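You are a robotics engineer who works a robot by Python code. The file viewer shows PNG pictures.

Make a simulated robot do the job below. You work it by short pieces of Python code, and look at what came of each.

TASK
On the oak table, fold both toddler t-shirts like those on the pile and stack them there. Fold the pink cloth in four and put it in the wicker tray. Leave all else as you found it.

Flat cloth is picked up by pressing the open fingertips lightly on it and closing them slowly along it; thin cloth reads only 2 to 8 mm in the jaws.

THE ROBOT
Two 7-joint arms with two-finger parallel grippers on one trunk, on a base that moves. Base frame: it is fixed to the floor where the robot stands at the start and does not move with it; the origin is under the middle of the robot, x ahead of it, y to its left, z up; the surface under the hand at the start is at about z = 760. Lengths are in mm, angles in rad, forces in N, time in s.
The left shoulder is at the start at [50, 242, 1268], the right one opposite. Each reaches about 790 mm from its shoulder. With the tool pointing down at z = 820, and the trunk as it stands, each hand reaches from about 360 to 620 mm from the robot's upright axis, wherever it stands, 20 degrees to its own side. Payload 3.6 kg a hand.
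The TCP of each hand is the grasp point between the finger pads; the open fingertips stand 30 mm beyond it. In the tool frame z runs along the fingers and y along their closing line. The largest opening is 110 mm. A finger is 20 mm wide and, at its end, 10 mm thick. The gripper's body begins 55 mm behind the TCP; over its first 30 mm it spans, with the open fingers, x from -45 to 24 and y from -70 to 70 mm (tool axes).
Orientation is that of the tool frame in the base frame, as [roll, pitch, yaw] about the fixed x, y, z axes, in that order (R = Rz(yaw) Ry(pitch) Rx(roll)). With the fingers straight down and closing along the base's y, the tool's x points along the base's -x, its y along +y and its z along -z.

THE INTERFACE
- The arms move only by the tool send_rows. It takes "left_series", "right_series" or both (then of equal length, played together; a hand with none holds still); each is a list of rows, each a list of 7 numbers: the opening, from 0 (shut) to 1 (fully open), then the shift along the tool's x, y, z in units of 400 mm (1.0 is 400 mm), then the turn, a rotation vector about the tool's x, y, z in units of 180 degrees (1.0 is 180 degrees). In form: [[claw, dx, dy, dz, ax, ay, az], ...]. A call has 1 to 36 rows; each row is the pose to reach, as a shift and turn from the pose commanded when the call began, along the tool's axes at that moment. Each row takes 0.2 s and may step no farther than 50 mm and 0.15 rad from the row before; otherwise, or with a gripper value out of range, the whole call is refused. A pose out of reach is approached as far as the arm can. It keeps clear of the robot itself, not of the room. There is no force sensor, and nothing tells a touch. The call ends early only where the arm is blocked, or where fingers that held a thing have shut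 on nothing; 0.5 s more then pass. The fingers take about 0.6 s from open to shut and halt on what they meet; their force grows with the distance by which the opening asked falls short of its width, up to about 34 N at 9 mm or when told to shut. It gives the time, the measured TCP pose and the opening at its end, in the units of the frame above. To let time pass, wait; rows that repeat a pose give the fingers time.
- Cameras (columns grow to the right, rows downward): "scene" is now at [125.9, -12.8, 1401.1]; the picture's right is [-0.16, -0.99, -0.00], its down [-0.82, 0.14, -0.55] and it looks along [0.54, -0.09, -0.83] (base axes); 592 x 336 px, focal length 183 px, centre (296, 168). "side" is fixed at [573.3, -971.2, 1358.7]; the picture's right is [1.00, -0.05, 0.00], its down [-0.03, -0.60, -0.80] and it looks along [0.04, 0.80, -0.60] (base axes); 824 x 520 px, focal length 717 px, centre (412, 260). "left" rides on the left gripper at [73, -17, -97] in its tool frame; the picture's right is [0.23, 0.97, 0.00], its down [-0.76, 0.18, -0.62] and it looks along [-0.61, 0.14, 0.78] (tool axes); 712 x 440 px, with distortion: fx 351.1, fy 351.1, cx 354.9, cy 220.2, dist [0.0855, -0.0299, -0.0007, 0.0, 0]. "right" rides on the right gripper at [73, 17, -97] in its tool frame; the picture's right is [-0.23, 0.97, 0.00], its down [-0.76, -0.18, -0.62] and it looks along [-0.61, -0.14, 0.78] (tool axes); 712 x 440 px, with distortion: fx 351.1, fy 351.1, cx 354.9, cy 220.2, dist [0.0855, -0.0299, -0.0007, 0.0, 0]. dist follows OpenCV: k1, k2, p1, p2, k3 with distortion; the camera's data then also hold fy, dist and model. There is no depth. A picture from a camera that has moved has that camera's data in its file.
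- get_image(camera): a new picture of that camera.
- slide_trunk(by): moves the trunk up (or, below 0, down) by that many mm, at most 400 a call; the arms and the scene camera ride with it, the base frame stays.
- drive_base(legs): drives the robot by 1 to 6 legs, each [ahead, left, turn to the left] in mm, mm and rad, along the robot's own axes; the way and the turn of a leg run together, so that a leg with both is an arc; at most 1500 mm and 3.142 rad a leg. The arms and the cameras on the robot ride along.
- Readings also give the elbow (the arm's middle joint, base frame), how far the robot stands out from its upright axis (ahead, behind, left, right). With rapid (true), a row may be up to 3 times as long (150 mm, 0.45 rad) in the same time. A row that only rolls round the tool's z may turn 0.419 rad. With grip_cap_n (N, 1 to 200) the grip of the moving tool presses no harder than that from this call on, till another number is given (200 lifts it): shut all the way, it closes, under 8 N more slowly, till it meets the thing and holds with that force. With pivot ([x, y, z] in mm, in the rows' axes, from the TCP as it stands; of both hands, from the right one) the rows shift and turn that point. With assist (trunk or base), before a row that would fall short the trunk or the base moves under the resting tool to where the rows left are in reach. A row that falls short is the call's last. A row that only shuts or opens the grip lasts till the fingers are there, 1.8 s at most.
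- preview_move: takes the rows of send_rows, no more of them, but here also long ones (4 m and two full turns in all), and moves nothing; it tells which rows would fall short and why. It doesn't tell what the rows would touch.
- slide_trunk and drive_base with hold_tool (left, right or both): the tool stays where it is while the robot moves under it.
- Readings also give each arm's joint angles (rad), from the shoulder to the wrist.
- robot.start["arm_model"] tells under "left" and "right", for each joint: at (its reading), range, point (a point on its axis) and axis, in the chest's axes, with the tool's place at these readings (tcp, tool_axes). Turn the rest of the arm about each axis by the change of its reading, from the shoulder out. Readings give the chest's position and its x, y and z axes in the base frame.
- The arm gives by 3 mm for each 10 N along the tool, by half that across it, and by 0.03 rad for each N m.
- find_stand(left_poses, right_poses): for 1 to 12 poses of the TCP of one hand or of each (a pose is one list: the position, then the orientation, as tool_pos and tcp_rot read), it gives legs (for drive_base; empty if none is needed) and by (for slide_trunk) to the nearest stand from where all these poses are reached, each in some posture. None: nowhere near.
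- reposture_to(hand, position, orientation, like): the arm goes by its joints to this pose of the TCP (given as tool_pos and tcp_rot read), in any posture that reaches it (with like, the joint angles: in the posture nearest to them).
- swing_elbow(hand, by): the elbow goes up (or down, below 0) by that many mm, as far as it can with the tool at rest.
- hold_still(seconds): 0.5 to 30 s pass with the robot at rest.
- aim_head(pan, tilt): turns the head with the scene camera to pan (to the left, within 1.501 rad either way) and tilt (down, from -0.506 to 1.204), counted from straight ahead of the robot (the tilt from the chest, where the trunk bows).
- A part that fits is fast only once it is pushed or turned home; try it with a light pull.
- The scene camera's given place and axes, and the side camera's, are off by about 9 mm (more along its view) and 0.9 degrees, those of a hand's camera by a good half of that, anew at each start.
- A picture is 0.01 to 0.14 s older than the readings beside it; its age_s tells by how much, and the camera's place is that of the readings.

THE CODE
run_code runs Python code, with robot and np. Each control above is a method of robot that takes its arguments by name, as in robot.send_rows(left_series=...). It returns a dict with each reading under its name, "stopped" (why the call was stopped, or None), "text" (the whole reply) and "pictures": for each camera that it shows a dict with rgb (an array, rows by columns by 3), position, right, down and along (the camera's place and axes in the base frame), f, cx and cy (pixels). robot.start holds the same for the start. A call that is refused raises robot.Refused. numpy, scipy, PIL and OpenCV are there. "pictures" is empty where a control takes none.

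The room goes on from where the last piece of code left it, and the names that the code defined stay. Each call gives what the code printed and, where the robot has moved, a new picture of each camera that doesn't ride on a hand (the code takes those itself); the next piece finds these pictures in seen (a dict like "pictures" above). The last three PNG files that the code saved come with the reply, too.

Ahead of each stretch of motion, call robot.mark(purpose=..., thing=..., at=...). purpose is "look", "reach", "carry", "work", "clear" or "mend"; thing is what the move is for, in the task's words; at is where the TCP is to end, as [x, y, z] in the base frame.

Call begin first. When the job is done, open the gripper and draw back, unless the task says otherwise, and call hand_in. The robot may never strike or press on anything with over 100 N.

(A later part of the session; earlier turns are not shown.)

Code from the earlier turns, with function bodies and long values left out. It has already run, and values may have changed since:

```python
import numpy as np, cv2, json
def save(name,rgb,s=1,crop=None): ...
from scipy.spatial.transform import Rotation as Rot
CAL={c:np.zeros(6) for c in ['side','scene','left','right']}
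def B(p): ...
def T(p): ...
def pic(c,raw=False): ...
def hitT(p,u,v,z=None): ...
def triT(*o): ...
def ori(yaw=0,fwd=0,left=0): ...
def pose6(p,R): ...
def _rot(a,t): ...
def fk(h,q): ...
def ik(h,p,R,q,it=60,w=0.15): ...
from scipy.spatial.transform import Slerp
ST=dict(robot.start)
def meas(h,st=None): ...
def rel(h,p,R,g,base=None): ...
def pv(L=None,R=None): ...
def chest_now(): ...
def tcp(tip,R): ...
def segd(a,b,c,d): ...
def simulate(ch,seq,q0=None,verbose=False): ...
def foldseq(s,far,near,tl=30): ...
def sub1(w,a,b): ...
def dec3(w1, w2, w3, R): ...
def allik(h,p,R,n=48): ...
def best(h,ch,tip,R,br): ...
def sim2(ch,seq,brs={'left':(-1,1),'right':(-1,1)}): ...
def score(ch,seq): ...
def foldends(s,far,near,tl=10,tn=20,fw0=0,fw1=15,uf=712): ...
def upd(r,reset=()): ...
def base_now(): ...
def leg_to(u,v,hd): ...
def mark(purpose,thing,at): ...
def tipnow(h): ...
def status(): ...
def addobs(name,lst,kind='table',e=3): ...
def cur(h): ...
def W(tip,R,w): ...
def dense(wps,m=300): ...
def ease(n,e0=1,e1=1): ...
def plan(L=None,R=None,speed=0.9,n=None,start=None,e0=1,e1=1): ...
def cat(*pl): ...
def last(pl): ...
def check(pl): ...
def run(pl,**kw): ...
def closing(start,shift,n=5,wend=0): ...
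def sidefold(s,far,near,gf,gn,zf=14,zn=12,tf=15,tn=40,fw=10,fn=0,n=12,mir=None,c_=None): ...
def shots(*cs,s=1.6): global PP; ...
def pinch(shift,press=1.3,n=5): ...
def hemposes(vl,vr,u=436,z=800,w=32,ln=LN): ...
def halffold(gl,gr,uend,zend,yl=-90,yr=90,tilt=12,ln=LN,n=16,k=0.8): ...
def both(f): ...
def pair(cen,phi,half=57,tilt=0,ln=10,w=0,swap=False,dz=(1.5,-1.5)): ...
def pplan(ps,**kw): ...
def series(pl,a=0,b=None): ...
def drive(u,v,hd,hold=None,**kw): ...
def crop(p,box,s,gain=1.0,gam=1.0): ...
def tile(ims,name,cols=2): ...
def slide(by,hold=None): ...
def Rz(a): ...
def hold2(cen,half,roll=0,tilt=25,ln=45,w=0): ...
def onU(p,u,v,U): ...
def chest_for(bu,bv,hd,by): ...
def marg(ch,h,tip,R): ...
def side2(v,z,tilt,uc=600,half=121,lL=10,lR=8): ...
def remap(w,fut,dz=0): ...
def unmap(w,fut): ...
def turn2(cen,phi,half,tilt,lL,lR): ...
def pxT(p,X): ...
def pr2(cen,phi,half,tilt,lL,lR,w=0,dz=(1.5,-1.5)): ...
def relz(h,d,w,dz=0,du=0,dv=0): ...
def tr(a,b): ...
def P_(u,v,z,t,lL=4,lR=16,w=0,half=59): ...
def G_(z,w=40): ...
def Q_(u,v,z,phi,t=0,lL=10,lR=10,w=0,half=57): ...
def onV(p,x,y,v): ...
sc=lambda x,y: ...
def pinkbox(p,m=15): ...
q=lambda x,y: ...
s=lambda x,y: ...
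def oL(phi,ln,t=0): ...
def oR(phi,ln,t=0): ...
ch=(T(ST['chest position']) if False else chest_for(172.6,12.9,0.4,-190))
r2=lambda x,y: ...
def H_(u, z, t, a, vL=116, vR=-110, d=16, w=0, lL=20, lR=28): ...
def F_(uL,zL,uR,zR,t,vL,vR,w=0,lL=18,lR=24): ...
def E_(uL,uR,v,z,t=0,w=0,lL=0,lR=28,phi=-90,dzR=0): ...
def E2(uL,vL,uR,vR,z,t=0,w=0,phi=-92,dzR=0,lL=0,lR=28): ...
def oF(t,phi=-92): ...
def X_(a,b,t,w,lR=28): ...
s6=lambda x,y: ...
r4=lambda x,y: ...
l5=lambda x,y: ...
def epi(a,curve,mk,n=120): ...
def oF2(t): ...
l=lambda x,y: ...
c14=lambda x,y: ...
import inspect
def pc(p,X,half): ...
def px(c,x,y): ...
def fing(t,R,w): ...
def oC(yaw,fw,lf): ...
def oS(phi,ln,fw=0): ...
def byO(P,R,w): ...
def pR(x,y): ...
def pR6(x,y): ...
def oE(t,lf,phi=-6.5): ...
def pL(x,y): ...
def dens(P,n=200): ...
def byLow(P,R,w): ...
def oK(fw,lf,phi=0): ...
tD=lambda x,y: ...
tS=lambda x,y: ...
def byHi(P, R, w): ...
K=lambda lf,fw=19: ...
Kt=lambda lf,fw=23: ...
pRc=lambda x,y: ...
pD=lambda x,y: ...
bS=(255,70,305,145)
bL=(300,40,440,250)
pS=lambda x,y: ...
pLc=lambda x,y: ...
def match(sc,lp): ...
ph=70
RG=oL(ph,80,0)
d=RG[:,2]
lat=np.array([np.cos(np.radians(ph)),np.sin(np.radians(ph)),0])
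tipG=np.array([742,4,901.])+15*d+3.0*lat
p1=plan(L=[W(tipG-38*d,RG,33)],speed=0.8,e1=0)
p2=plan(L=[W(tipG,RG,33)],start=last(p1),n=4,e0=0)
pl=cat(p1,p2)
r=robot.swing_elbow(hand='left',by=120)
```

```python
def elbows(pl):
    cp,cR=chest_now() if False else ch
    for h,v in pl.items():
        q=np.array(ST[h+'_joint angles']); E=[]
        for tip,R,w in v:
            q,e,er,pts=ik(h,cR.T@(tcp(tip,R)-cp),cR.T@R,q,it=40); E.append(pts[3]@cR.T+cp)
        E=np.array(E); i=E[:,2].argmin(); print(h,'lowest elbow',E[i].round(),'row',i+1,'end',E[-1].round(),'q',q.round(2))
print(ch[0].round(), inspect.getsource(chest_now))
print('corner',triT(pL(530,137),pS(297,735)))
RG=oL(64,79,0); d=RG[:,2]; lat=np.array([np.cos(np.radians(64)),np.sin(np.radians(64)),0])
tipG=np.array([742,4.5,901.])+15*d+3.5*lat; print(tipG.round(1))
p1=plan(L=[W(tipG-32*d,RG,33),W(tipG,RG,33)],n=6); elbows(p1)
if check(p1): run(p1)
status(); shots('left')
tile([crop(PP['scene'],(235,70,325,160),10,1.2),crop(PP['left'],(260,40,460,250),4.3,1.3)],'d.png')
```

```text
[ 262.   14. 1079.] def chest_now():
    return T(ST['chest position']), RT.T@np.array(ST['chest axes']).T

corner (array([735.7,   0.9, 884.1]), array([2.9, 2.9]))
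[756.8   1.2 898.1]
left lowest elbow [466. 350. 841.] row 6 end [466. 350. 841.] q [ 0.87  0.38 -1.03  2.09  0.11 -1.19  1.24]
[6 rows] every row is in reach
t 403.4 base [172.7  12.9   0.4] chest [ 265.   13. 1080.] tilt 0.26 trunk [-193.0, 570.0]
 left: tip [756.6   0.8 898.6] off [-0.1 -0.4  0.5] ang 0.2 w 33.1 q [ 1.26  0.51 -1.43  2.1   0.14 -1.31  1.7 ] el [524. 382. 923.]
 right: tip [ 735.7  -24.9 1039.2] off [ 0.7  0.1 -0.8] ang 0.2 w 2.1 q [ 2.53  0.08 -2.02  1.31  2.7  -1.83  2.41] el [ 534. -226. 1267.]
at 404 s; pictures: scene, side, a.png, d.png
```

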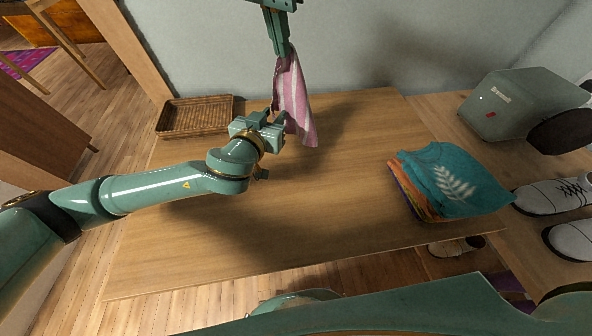

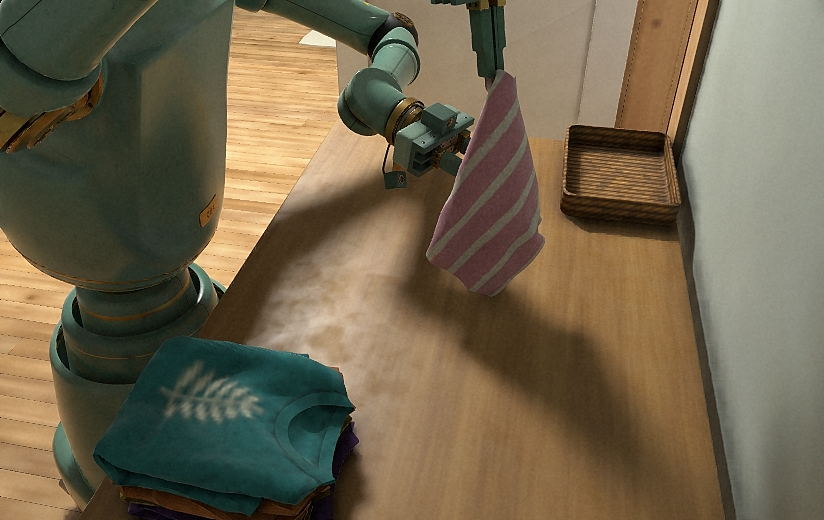

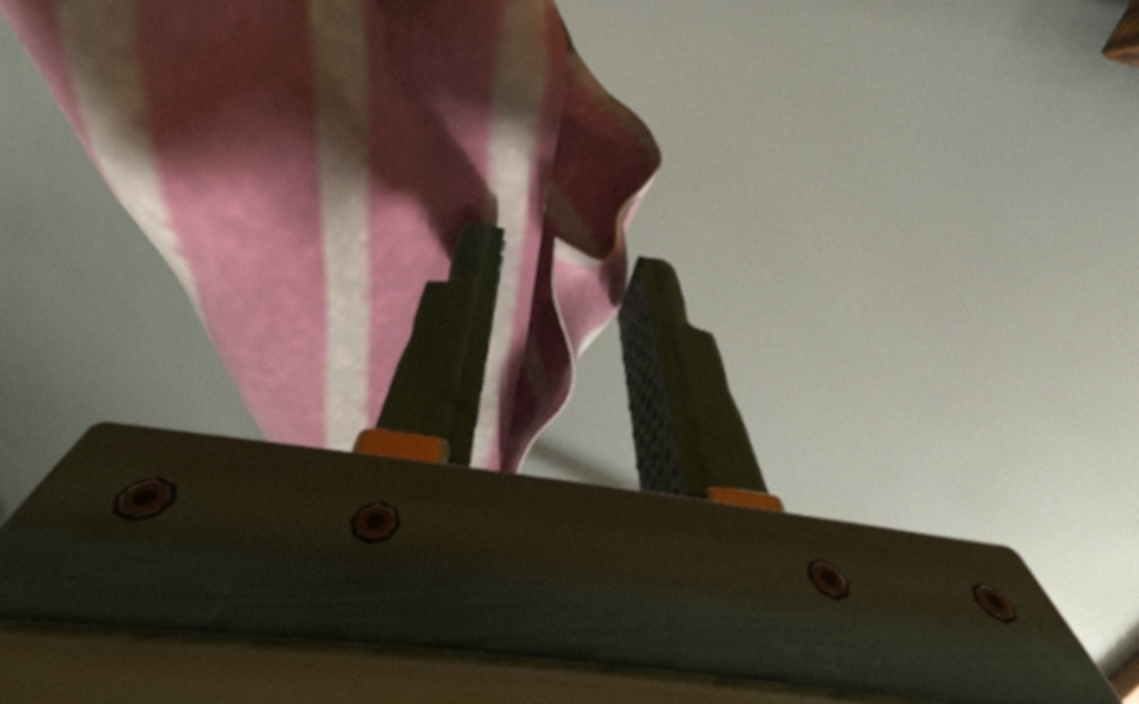

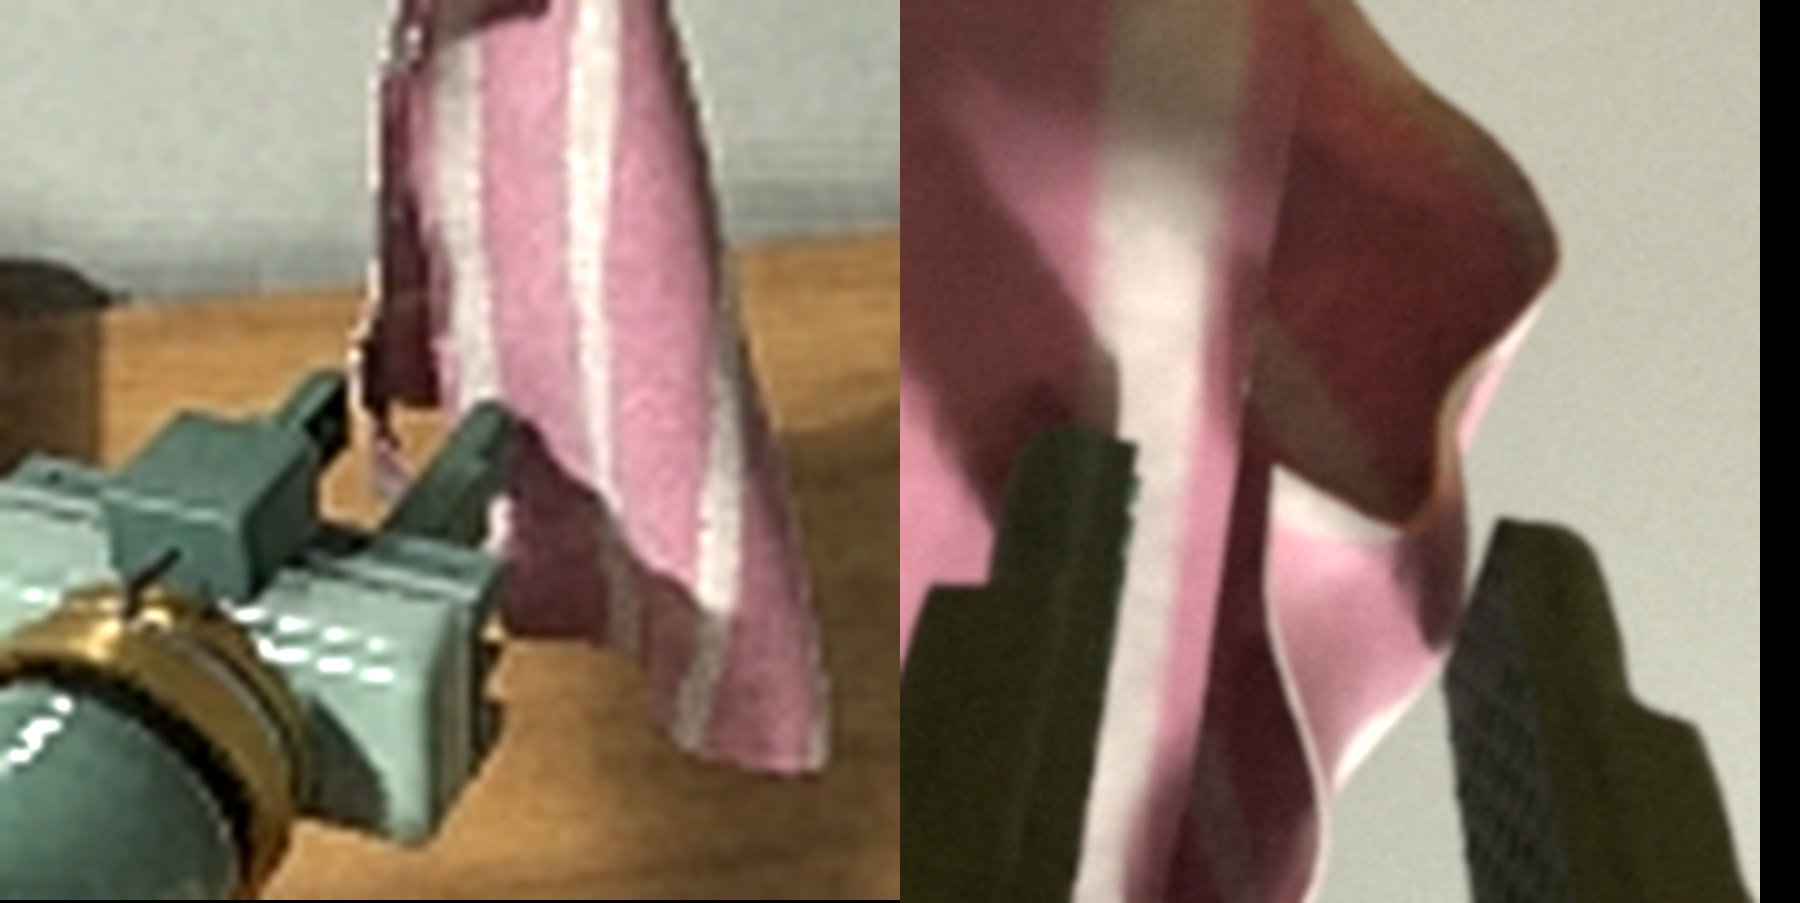

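```python
pl={'left':[W(tipG-2.5*d+1*lat,RG,25),W(tipG-2.5*d+2.5*lat,RG,16),W(tipG-1.5*d+3.5*lat,RG,8),W(tipG-1*d+3.5*lat,RG,0)]}
if check(pl): run(pl)
status(); shots('left')
tile([crop(PP['scene'],(235,70,325,160),10,1.2),crop(PP['left'],(260,40,460,250),4.3,1.3)],'d.png')
```

```text
[4 rows] every row is in reach
t 404.9 base [172.7  12.9   0.4] chest [ 265.   13. 1080.] tilt 0.26 trunk [-193.0, 570.0]
 left: tip [757.6   4.  898.8] off [ 0.2 -0.7  0.4] ang 0.2 w 1.7 q [ 1.25  0.52 -1.43  2.11  0.12 -1.3   1.7 ] el [522. 385. 923.]
 right: tip [ 735.7  -24.9 1039.3] off [ 0.7  0.1 -0.7] ang 0.2 w 2.1 q [ 2.53  0.08 -2.02  1.31  2.7  -1.83  2.41] el [ 534. -226. 1267.]
at 405 s; pictures: scene, side, a.png, d.png
```

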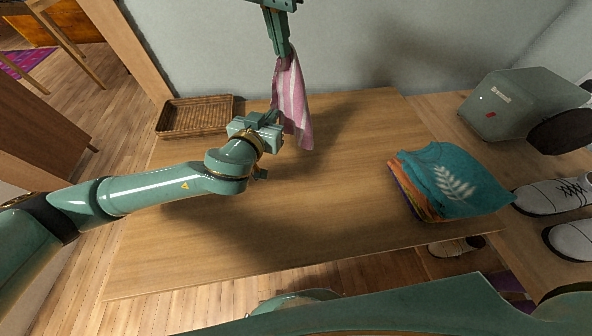

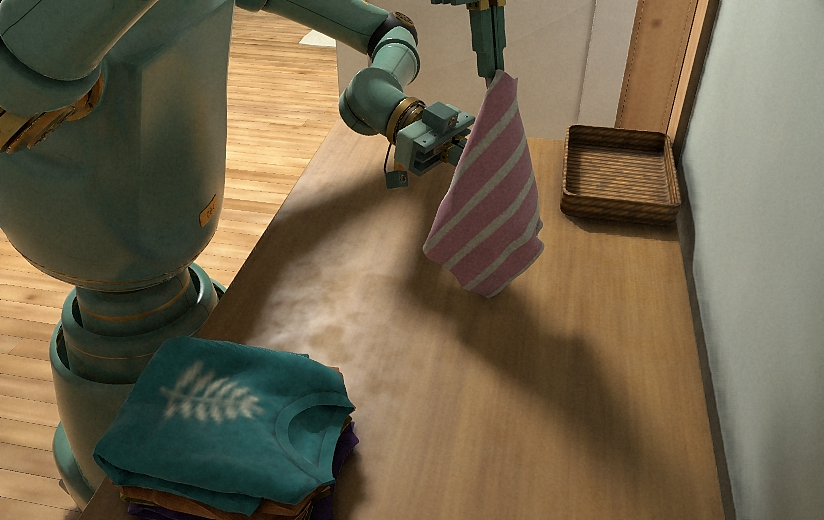

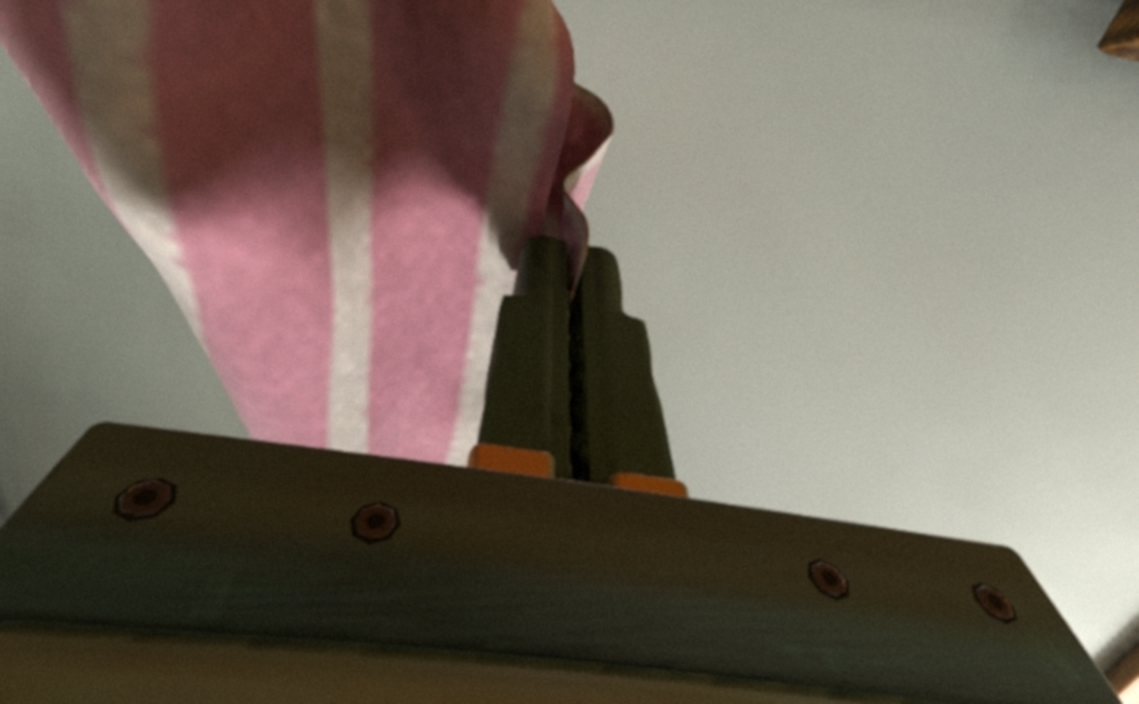

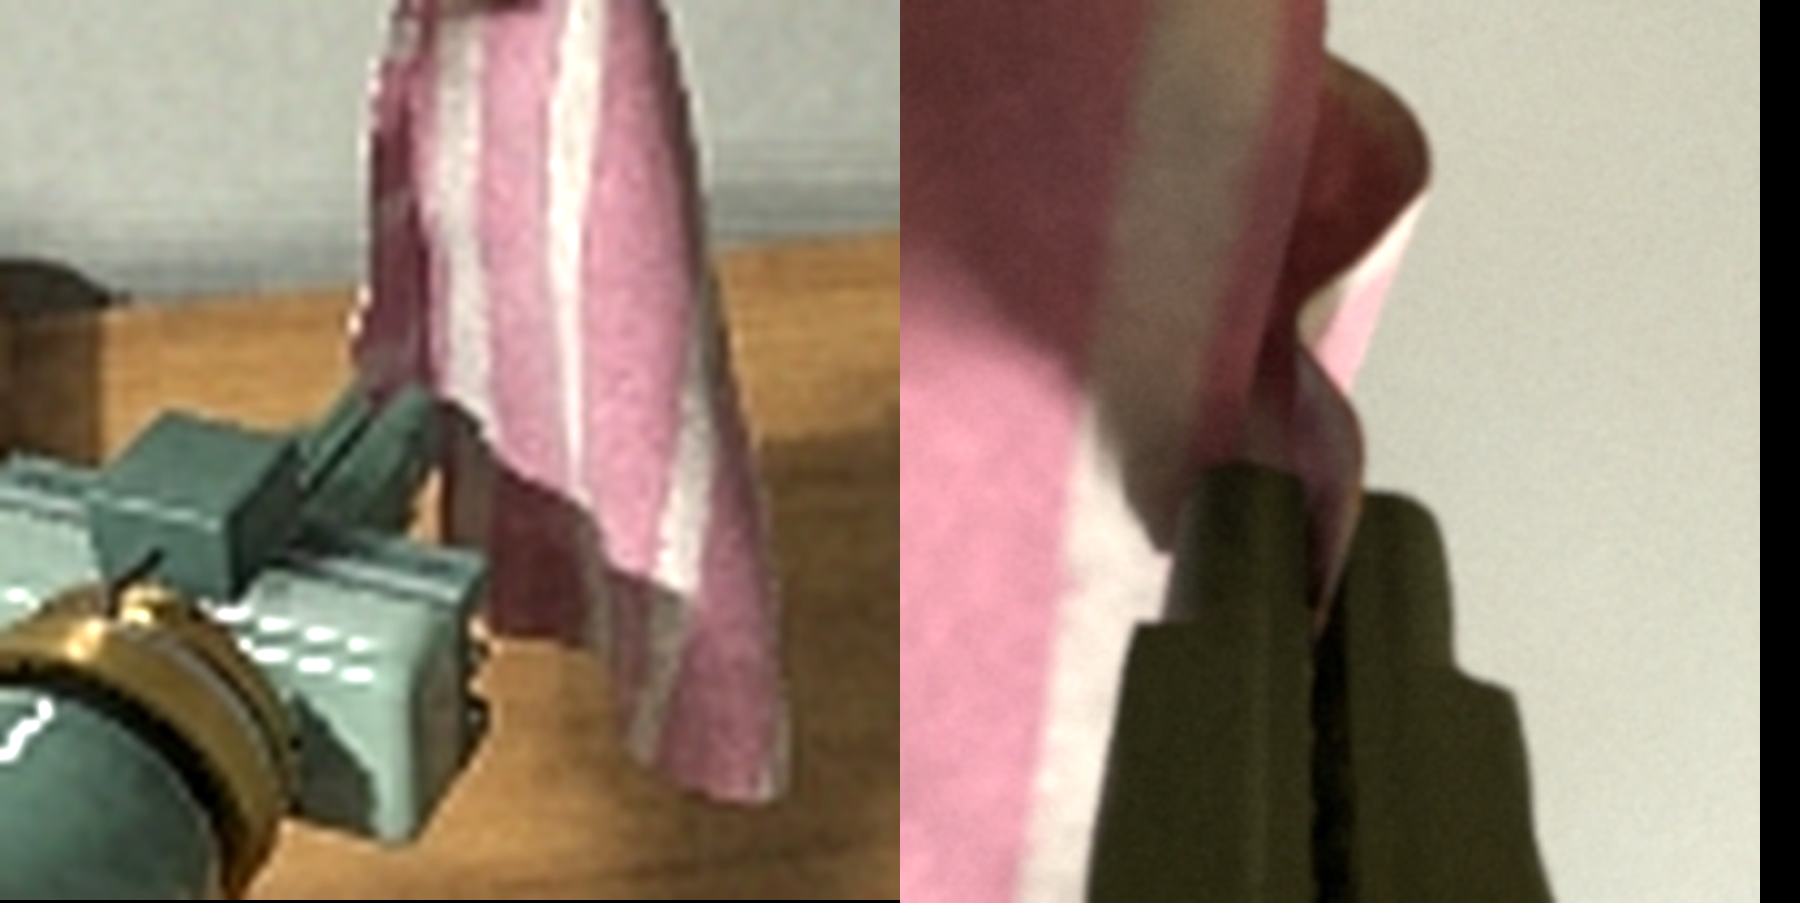

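```python
RRa=cur('right')[1]; RLa=cur('left')[1]
RRb=oR(0,8,0); RLb=oL(0,10,0)
sL=Slerp([0,1],Rot.from_matrix([RLa,RLb])); 
Rw=[W((715,-34,1034),Rz(-95)@oR(0,12,0),0),W((685,-36,1020),Rz(-50)@oR(0,10,0),0),W((640,-18,996),RRb,0)]
Lw=[W((722,55,915),sL(0.3).as_matrix(),0),W((685,118,955),sL(0.63).as_matrix(),0),W((640,176,1010),RLb,0)]
pl=plan(L=Lw,R=Rw,speed=0.95)
print([round(np.linalg.norm(a[0]-b[0])) for a,b in zip(pl['left'],pl['right'])])
elbows(pl)
print(simulate(ch,[{h:(pl[h][i][0],pl[h][i][1]) for h in pl} for i in range(len(pl['left']))]))
ok=check(pl)
for nm,(x,y) in dict(door_bottom_far=(93,215),door_bottom_near=(20,300),cab1=(97,150),cab2=(80,200)).items(): print(nm,hitT(PP['scene'],x,y,0).round())
print('table left edge',hitT(PP['scene'],103,301,757.4).round(),hitT(PP['scene'],155,140,757.4).round(),hitT(PP['side'],340,121,757.4).round(),hitT(PP['side'],560,140,757.4).round())
print('side door bottom',hitT(PP['side'],342,120,0).round())
```

```text
[146, 146, 146, 147, 148, 150, 152, 154, 158, 162, 167, 172, 177, 181, 185, 189, 193, 195]
left lowest elbow [506. 390. 905.] row 1 end [ 502.  460. 1160.] q [ 2.18  0.8  -1.52  1.92  2.63 -1.97  0.24]
right lowest elbow [ 568. -324. 1164.] row 18 end [ 568. -324. 1164.] q [ 2.11  0.41 -1.48  1.78  2.52 -1.92  0.46]
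{'err': 0.0, 'reach': 506.88, 'lim': 0.23, 'gap': 221.62}
[18 rows] every row is in reach
door_bottom_far [1007. 1311.    0.]
door_bottom_near [ 559. 1492.    0.]
cab1 [1617. 1534.    0.]
cab2 [1140. 1453.    0.]
table left edge [417. 391. 757.] [855. 401. 757.] [422. 385. 757.] [829. 391. 757.]
side door bottom [ -55. 1876.    0.]
at 406 s; pictures: scene, side
```

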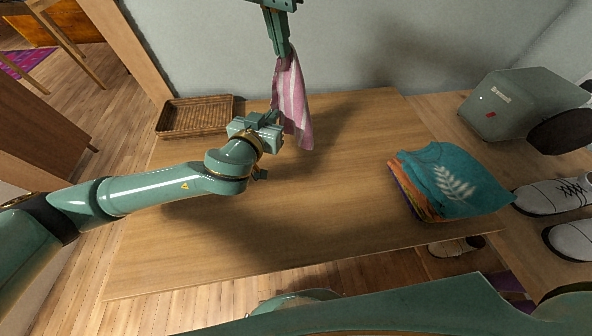

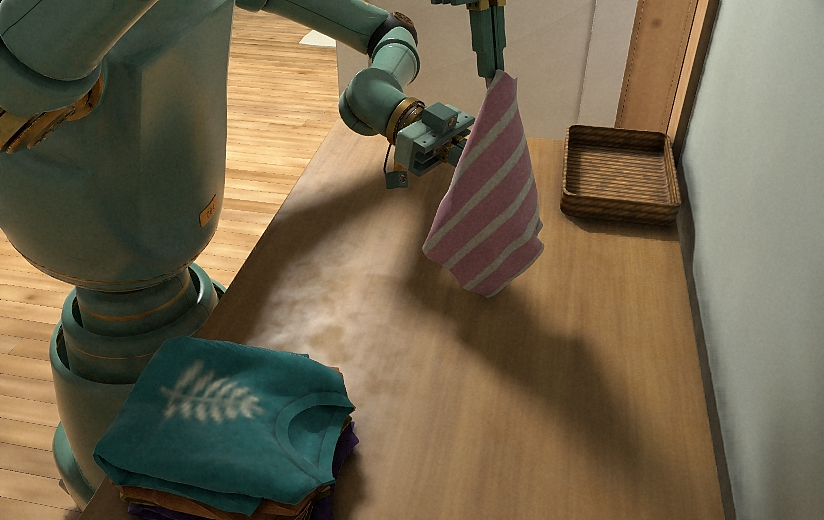

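```python
mark('work','pink cloth',(640,176,1010)); run(pl)
status(); shots('left','right')
tile([crop(PP['scene'],(160,20,360,210),4.5,1.3),crop(PP['side'],(340,20,560,280),3.3,1.4)],'c.png')
```

```text
t 410.2 base [172.7  12.9   0.4] chest [ 265.   13. 1080.] tilt 0.26 trunk [-193.0, 570.0]
 left: tip [ 639.9  176.5 1010.1] off [-0.2  0.5  0.1] ang 0.2 w 1.7 q [ 2.35  0.8  -1.71  1.93  2.63 -1.82  0.12] el [ 489.  460. 1189.]
 right: tip [640.5 -17.9 995.5] off [ 0.6  0.1 -0.5] ang 0.2 w 1.9 q [ 2.06  0.4  -1.39  1.79  2.52 -2.02  0.55] el [ 576. -323. 1146.]
at 410 s; pictures: scene, side, a.png, b.png, c.png
```

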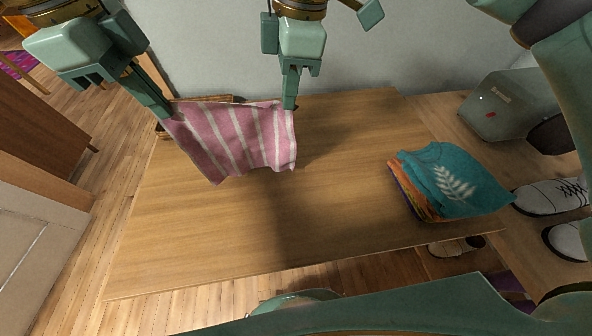

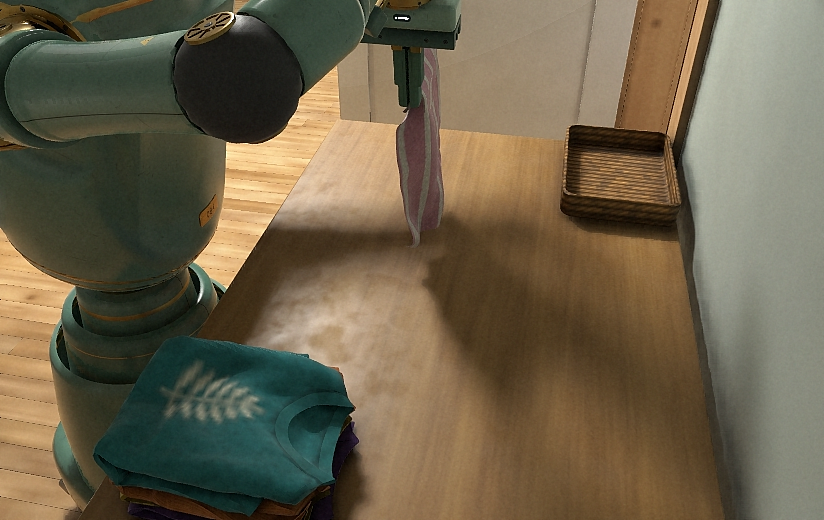

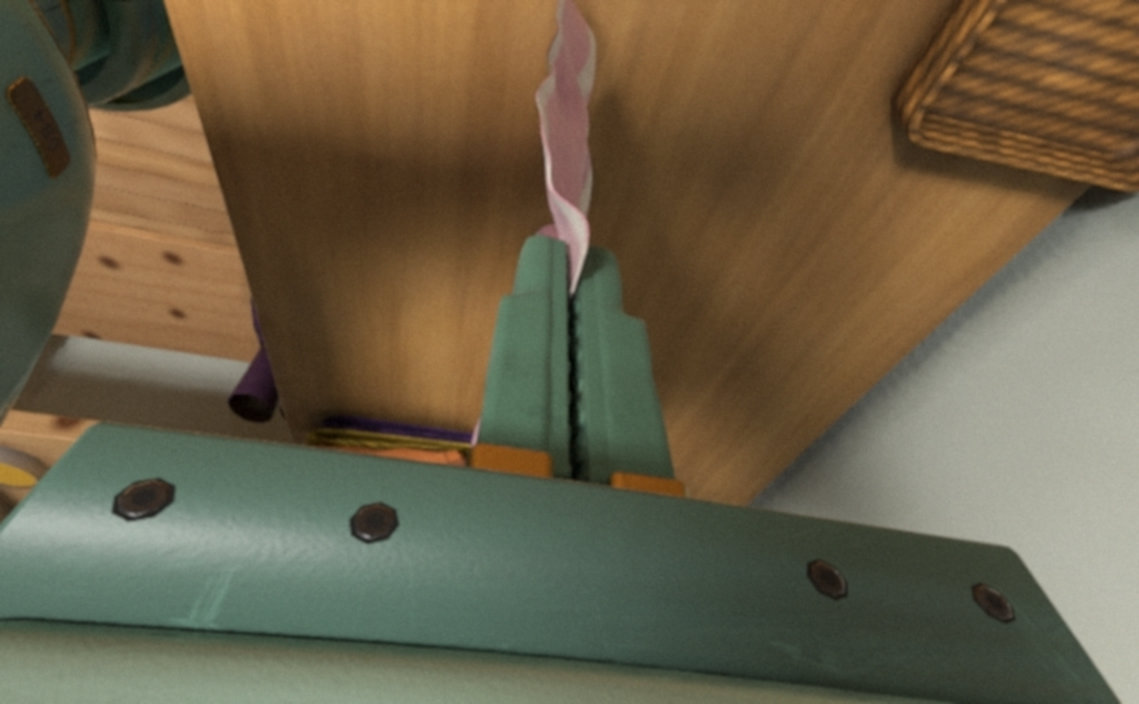

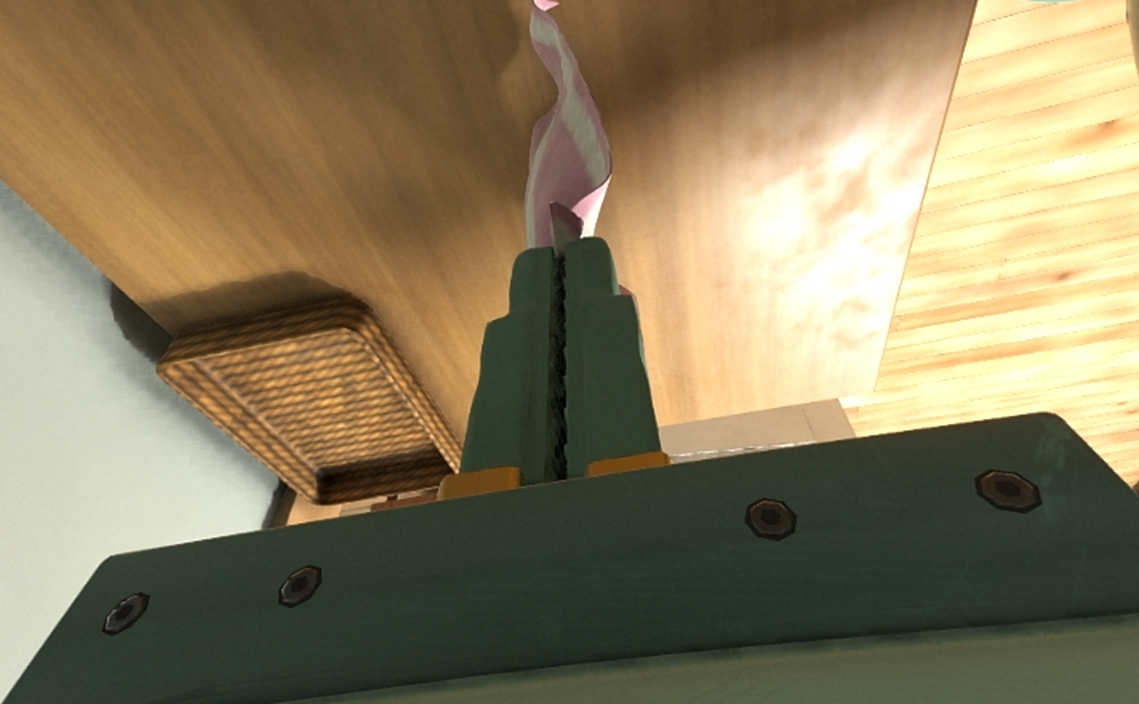

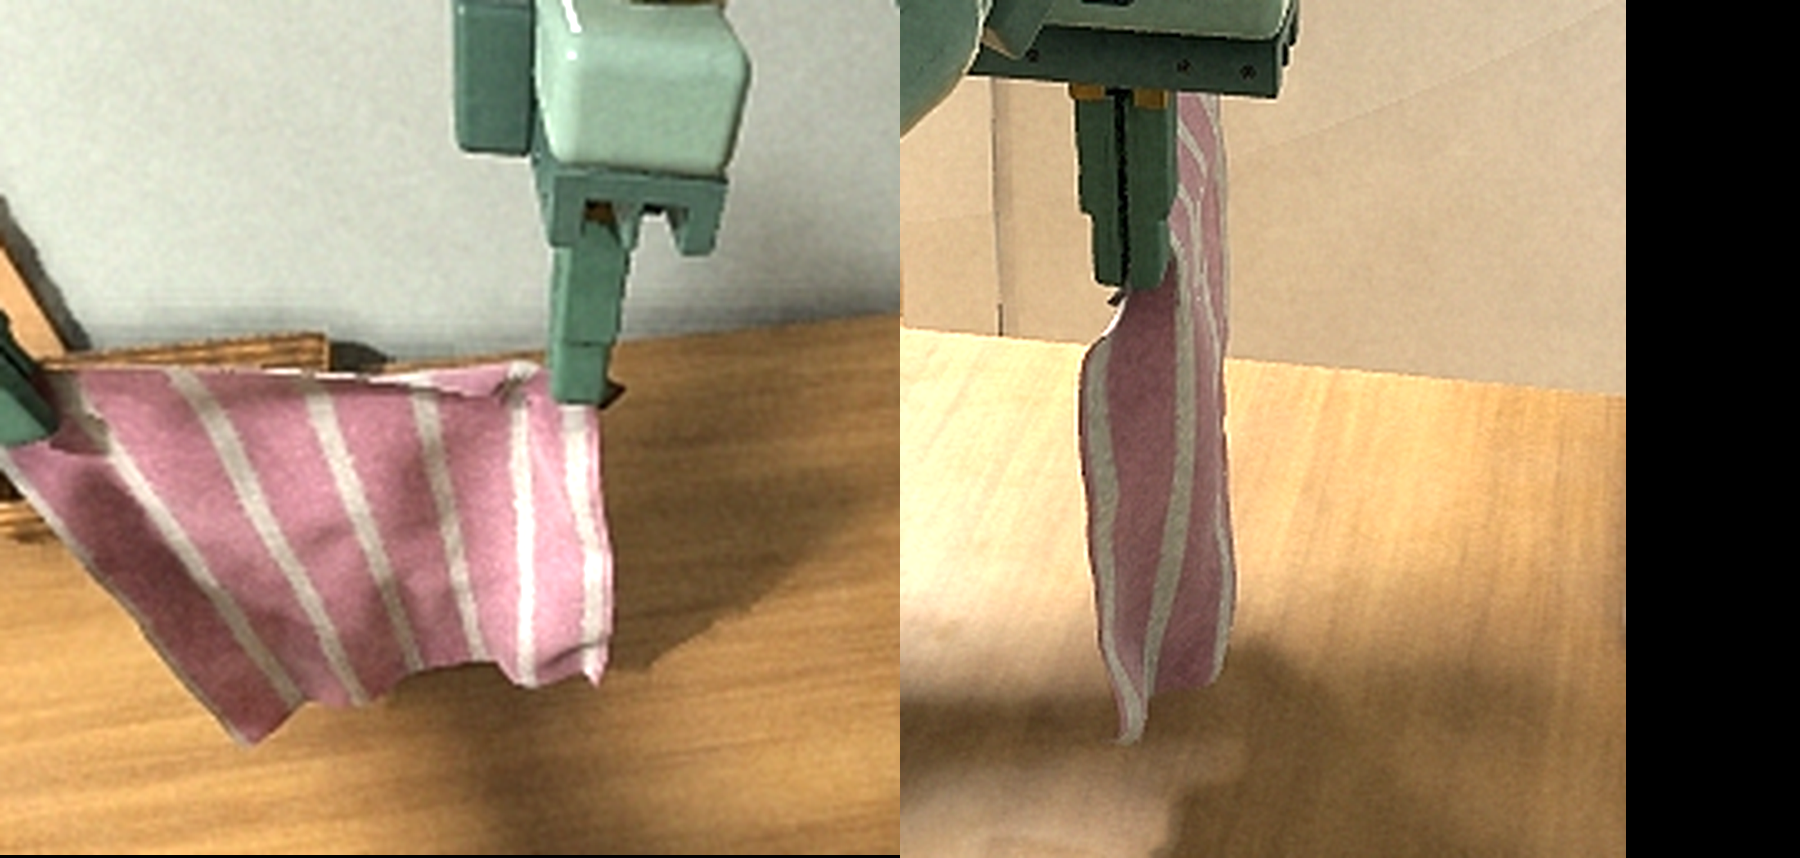

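```python
pS=lambda x,y:(PP['scene'],160+x/4.5,20+y/4.5); pD=lambda x,y:(PP['side'],340+(x-900)/3.3,20+y/3.3)
print('right bottom',triT(pS(598,686),pD(1130,743)))
print('left bottom',[onU(*pS(250,745),U) for U in (625,635,645)], 'top edge',[onU(*pS(x,y),640) for x,y in ((80,372),(180,372),(310,378),(420,378),(520,365))])
mark('carry','pink cloth',(640,396,1010)); drive(172.7,233,0.4); ch=chest_now()
status(); shots('left','right','scene')
```

```text
right bottom (array([639.2, -26.5, 791.1]), array([3.2, 3.2]))
left bottom [array([625., 172., 797.]), array([635., 179., 780.]), array([645., 186., 763.])] top edge [array([ 640.,  145., 1031.]), array([ 640.,  113., 1027.]), array([ 640.,   71., 1019.]), array([ 640.,   33., 1014.]), array([ 640.,   -4., 1015.])]
t 412.6 base [167.1 236.3   0.8] chest [ 265.  234. 1080.] tilt 0.26 trunk [-193.0, 570.0]
 left: tip [ 639.6  397.8 1010. ] off [0. 0. 0.] ang 0.0 w 1.7 q [ 2.35  0.8  -1.71  1.93  2.63 -1.81  0.12] el [ 488.  681. 1189.]
 right: tip [640.5 203.3 995.3] off [0. 0. 0.] ang 0.0 w 1.9 q [ 2.06  0.4  -1.39  1.79  2.52 -2.02  0.55] el [ 577. -101. 1146.]
at 413 s; pictures: scene, side, a.png, b.png, c.png
```

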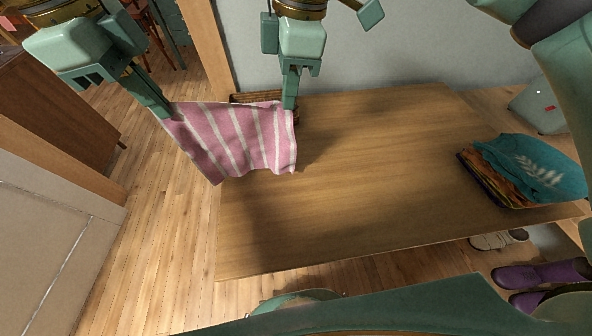

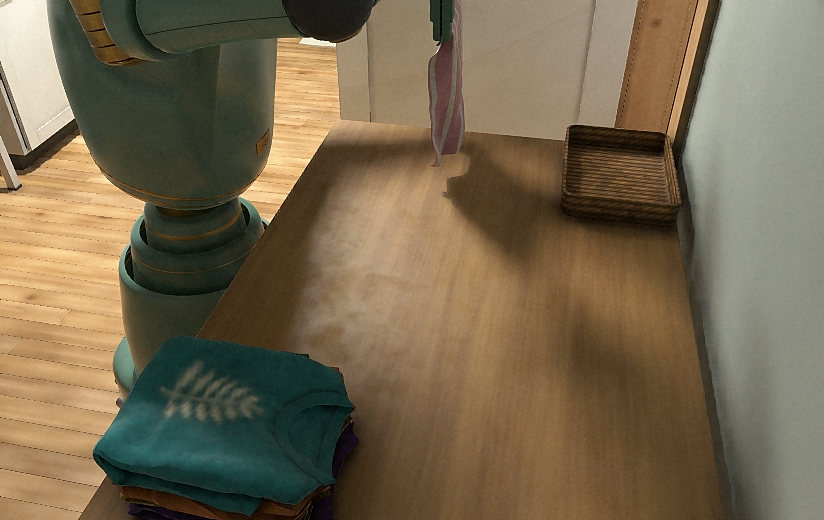

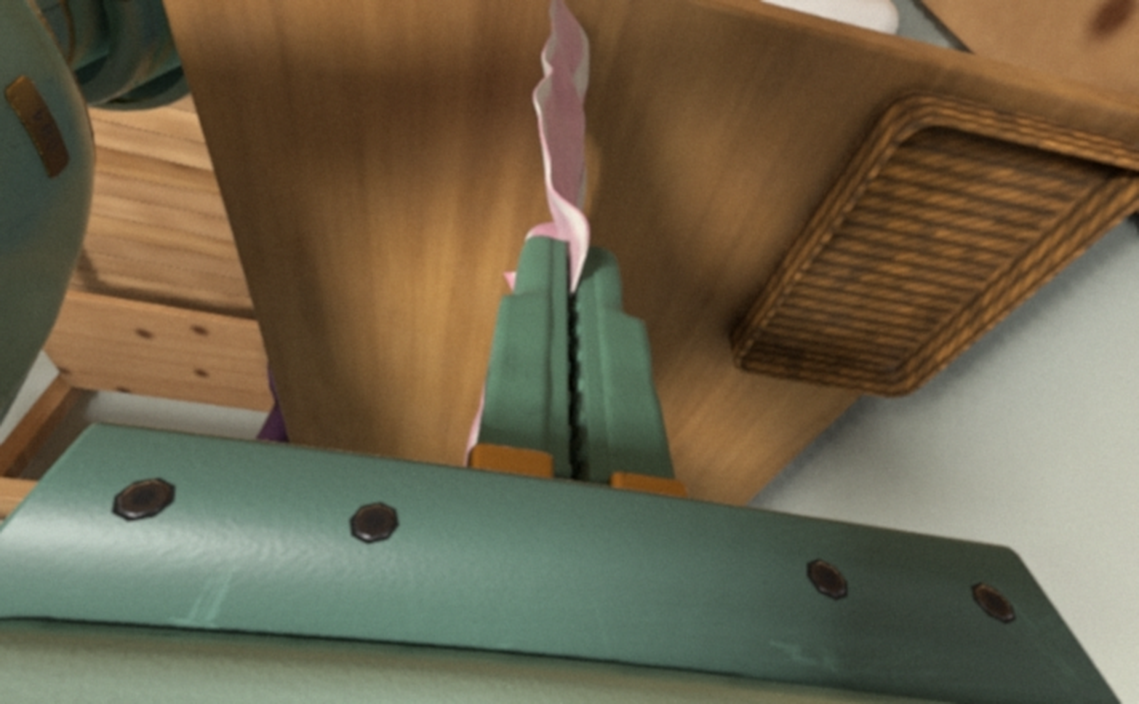

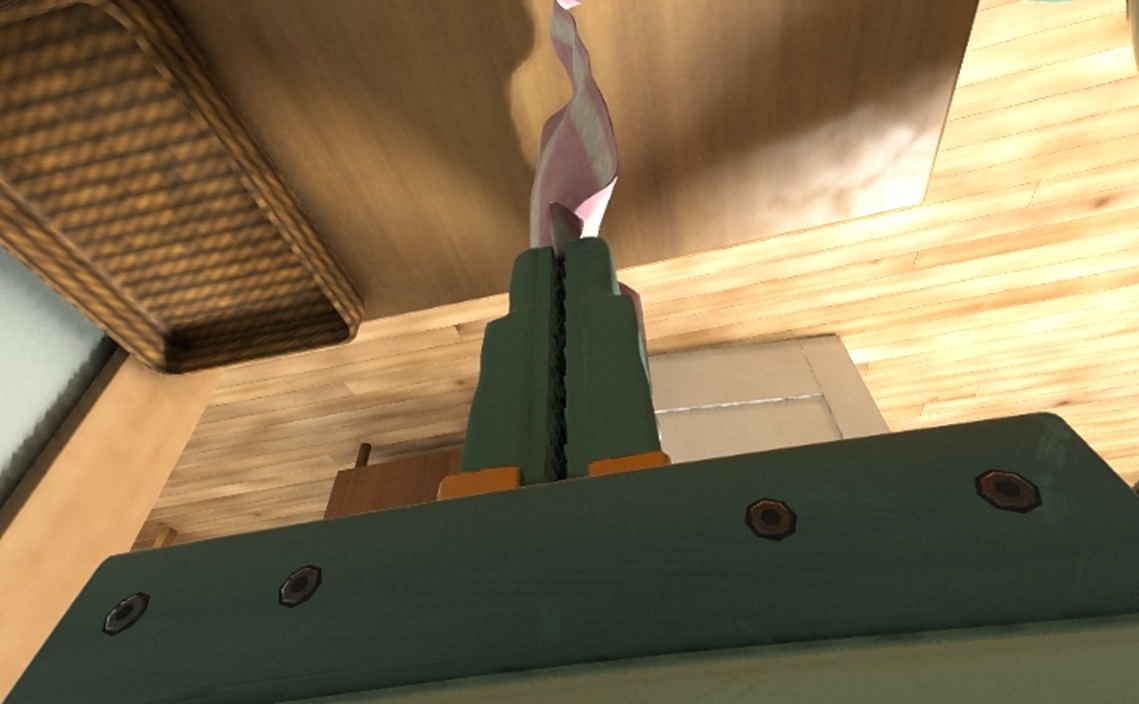

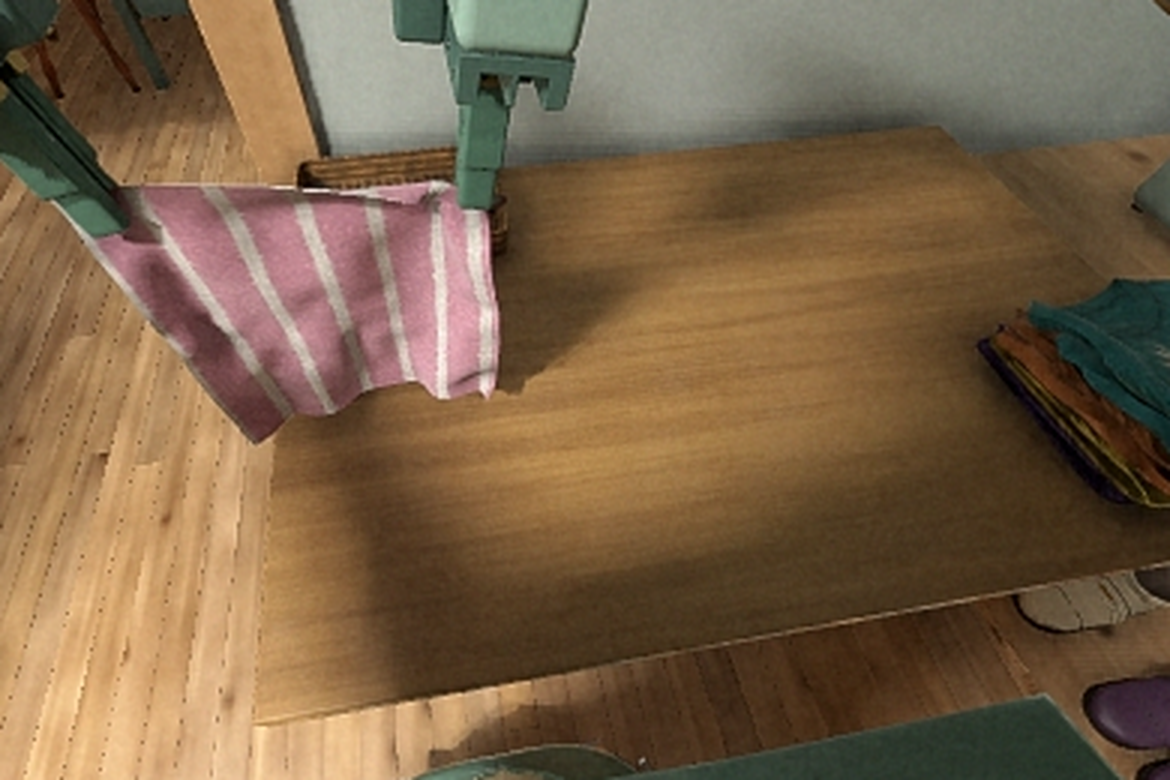

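```python
status()
```

```text
t 412.6 base [167.1 236.3   0.8] chest [ 265.  234. 1080.] tilt 0.26 trunk [-193.0, 570.0]
 left: tip [ 639.6  397.8 1010. ] off [0. 0. 0.] ang 0.0 w 1.7 q [ 2.35  0.8  -1.71  1.93  2.63 -1.81  0.12] el [ 488.  681. 1189.]
 right: tip [640.5 203.3 995.3] off [0. 0. 0.] ang 0.0 w 1.9 q [ 2.06  0.4  -1.39  1.79  2.52 -2.02  0.55] el [ 577. -101. 1146.]
at 413 s; pictures: none, as the robot has not moved
```

```python
shots('left','right','side',s=1.6)
save('c.png',PP['side']['rgb'],2)
print(CAL.keys())
```

```text
dict_keys(['side', 'scene', 'left', 'right'])
at 414 s; pictures: a.png, b.png, c.png
```

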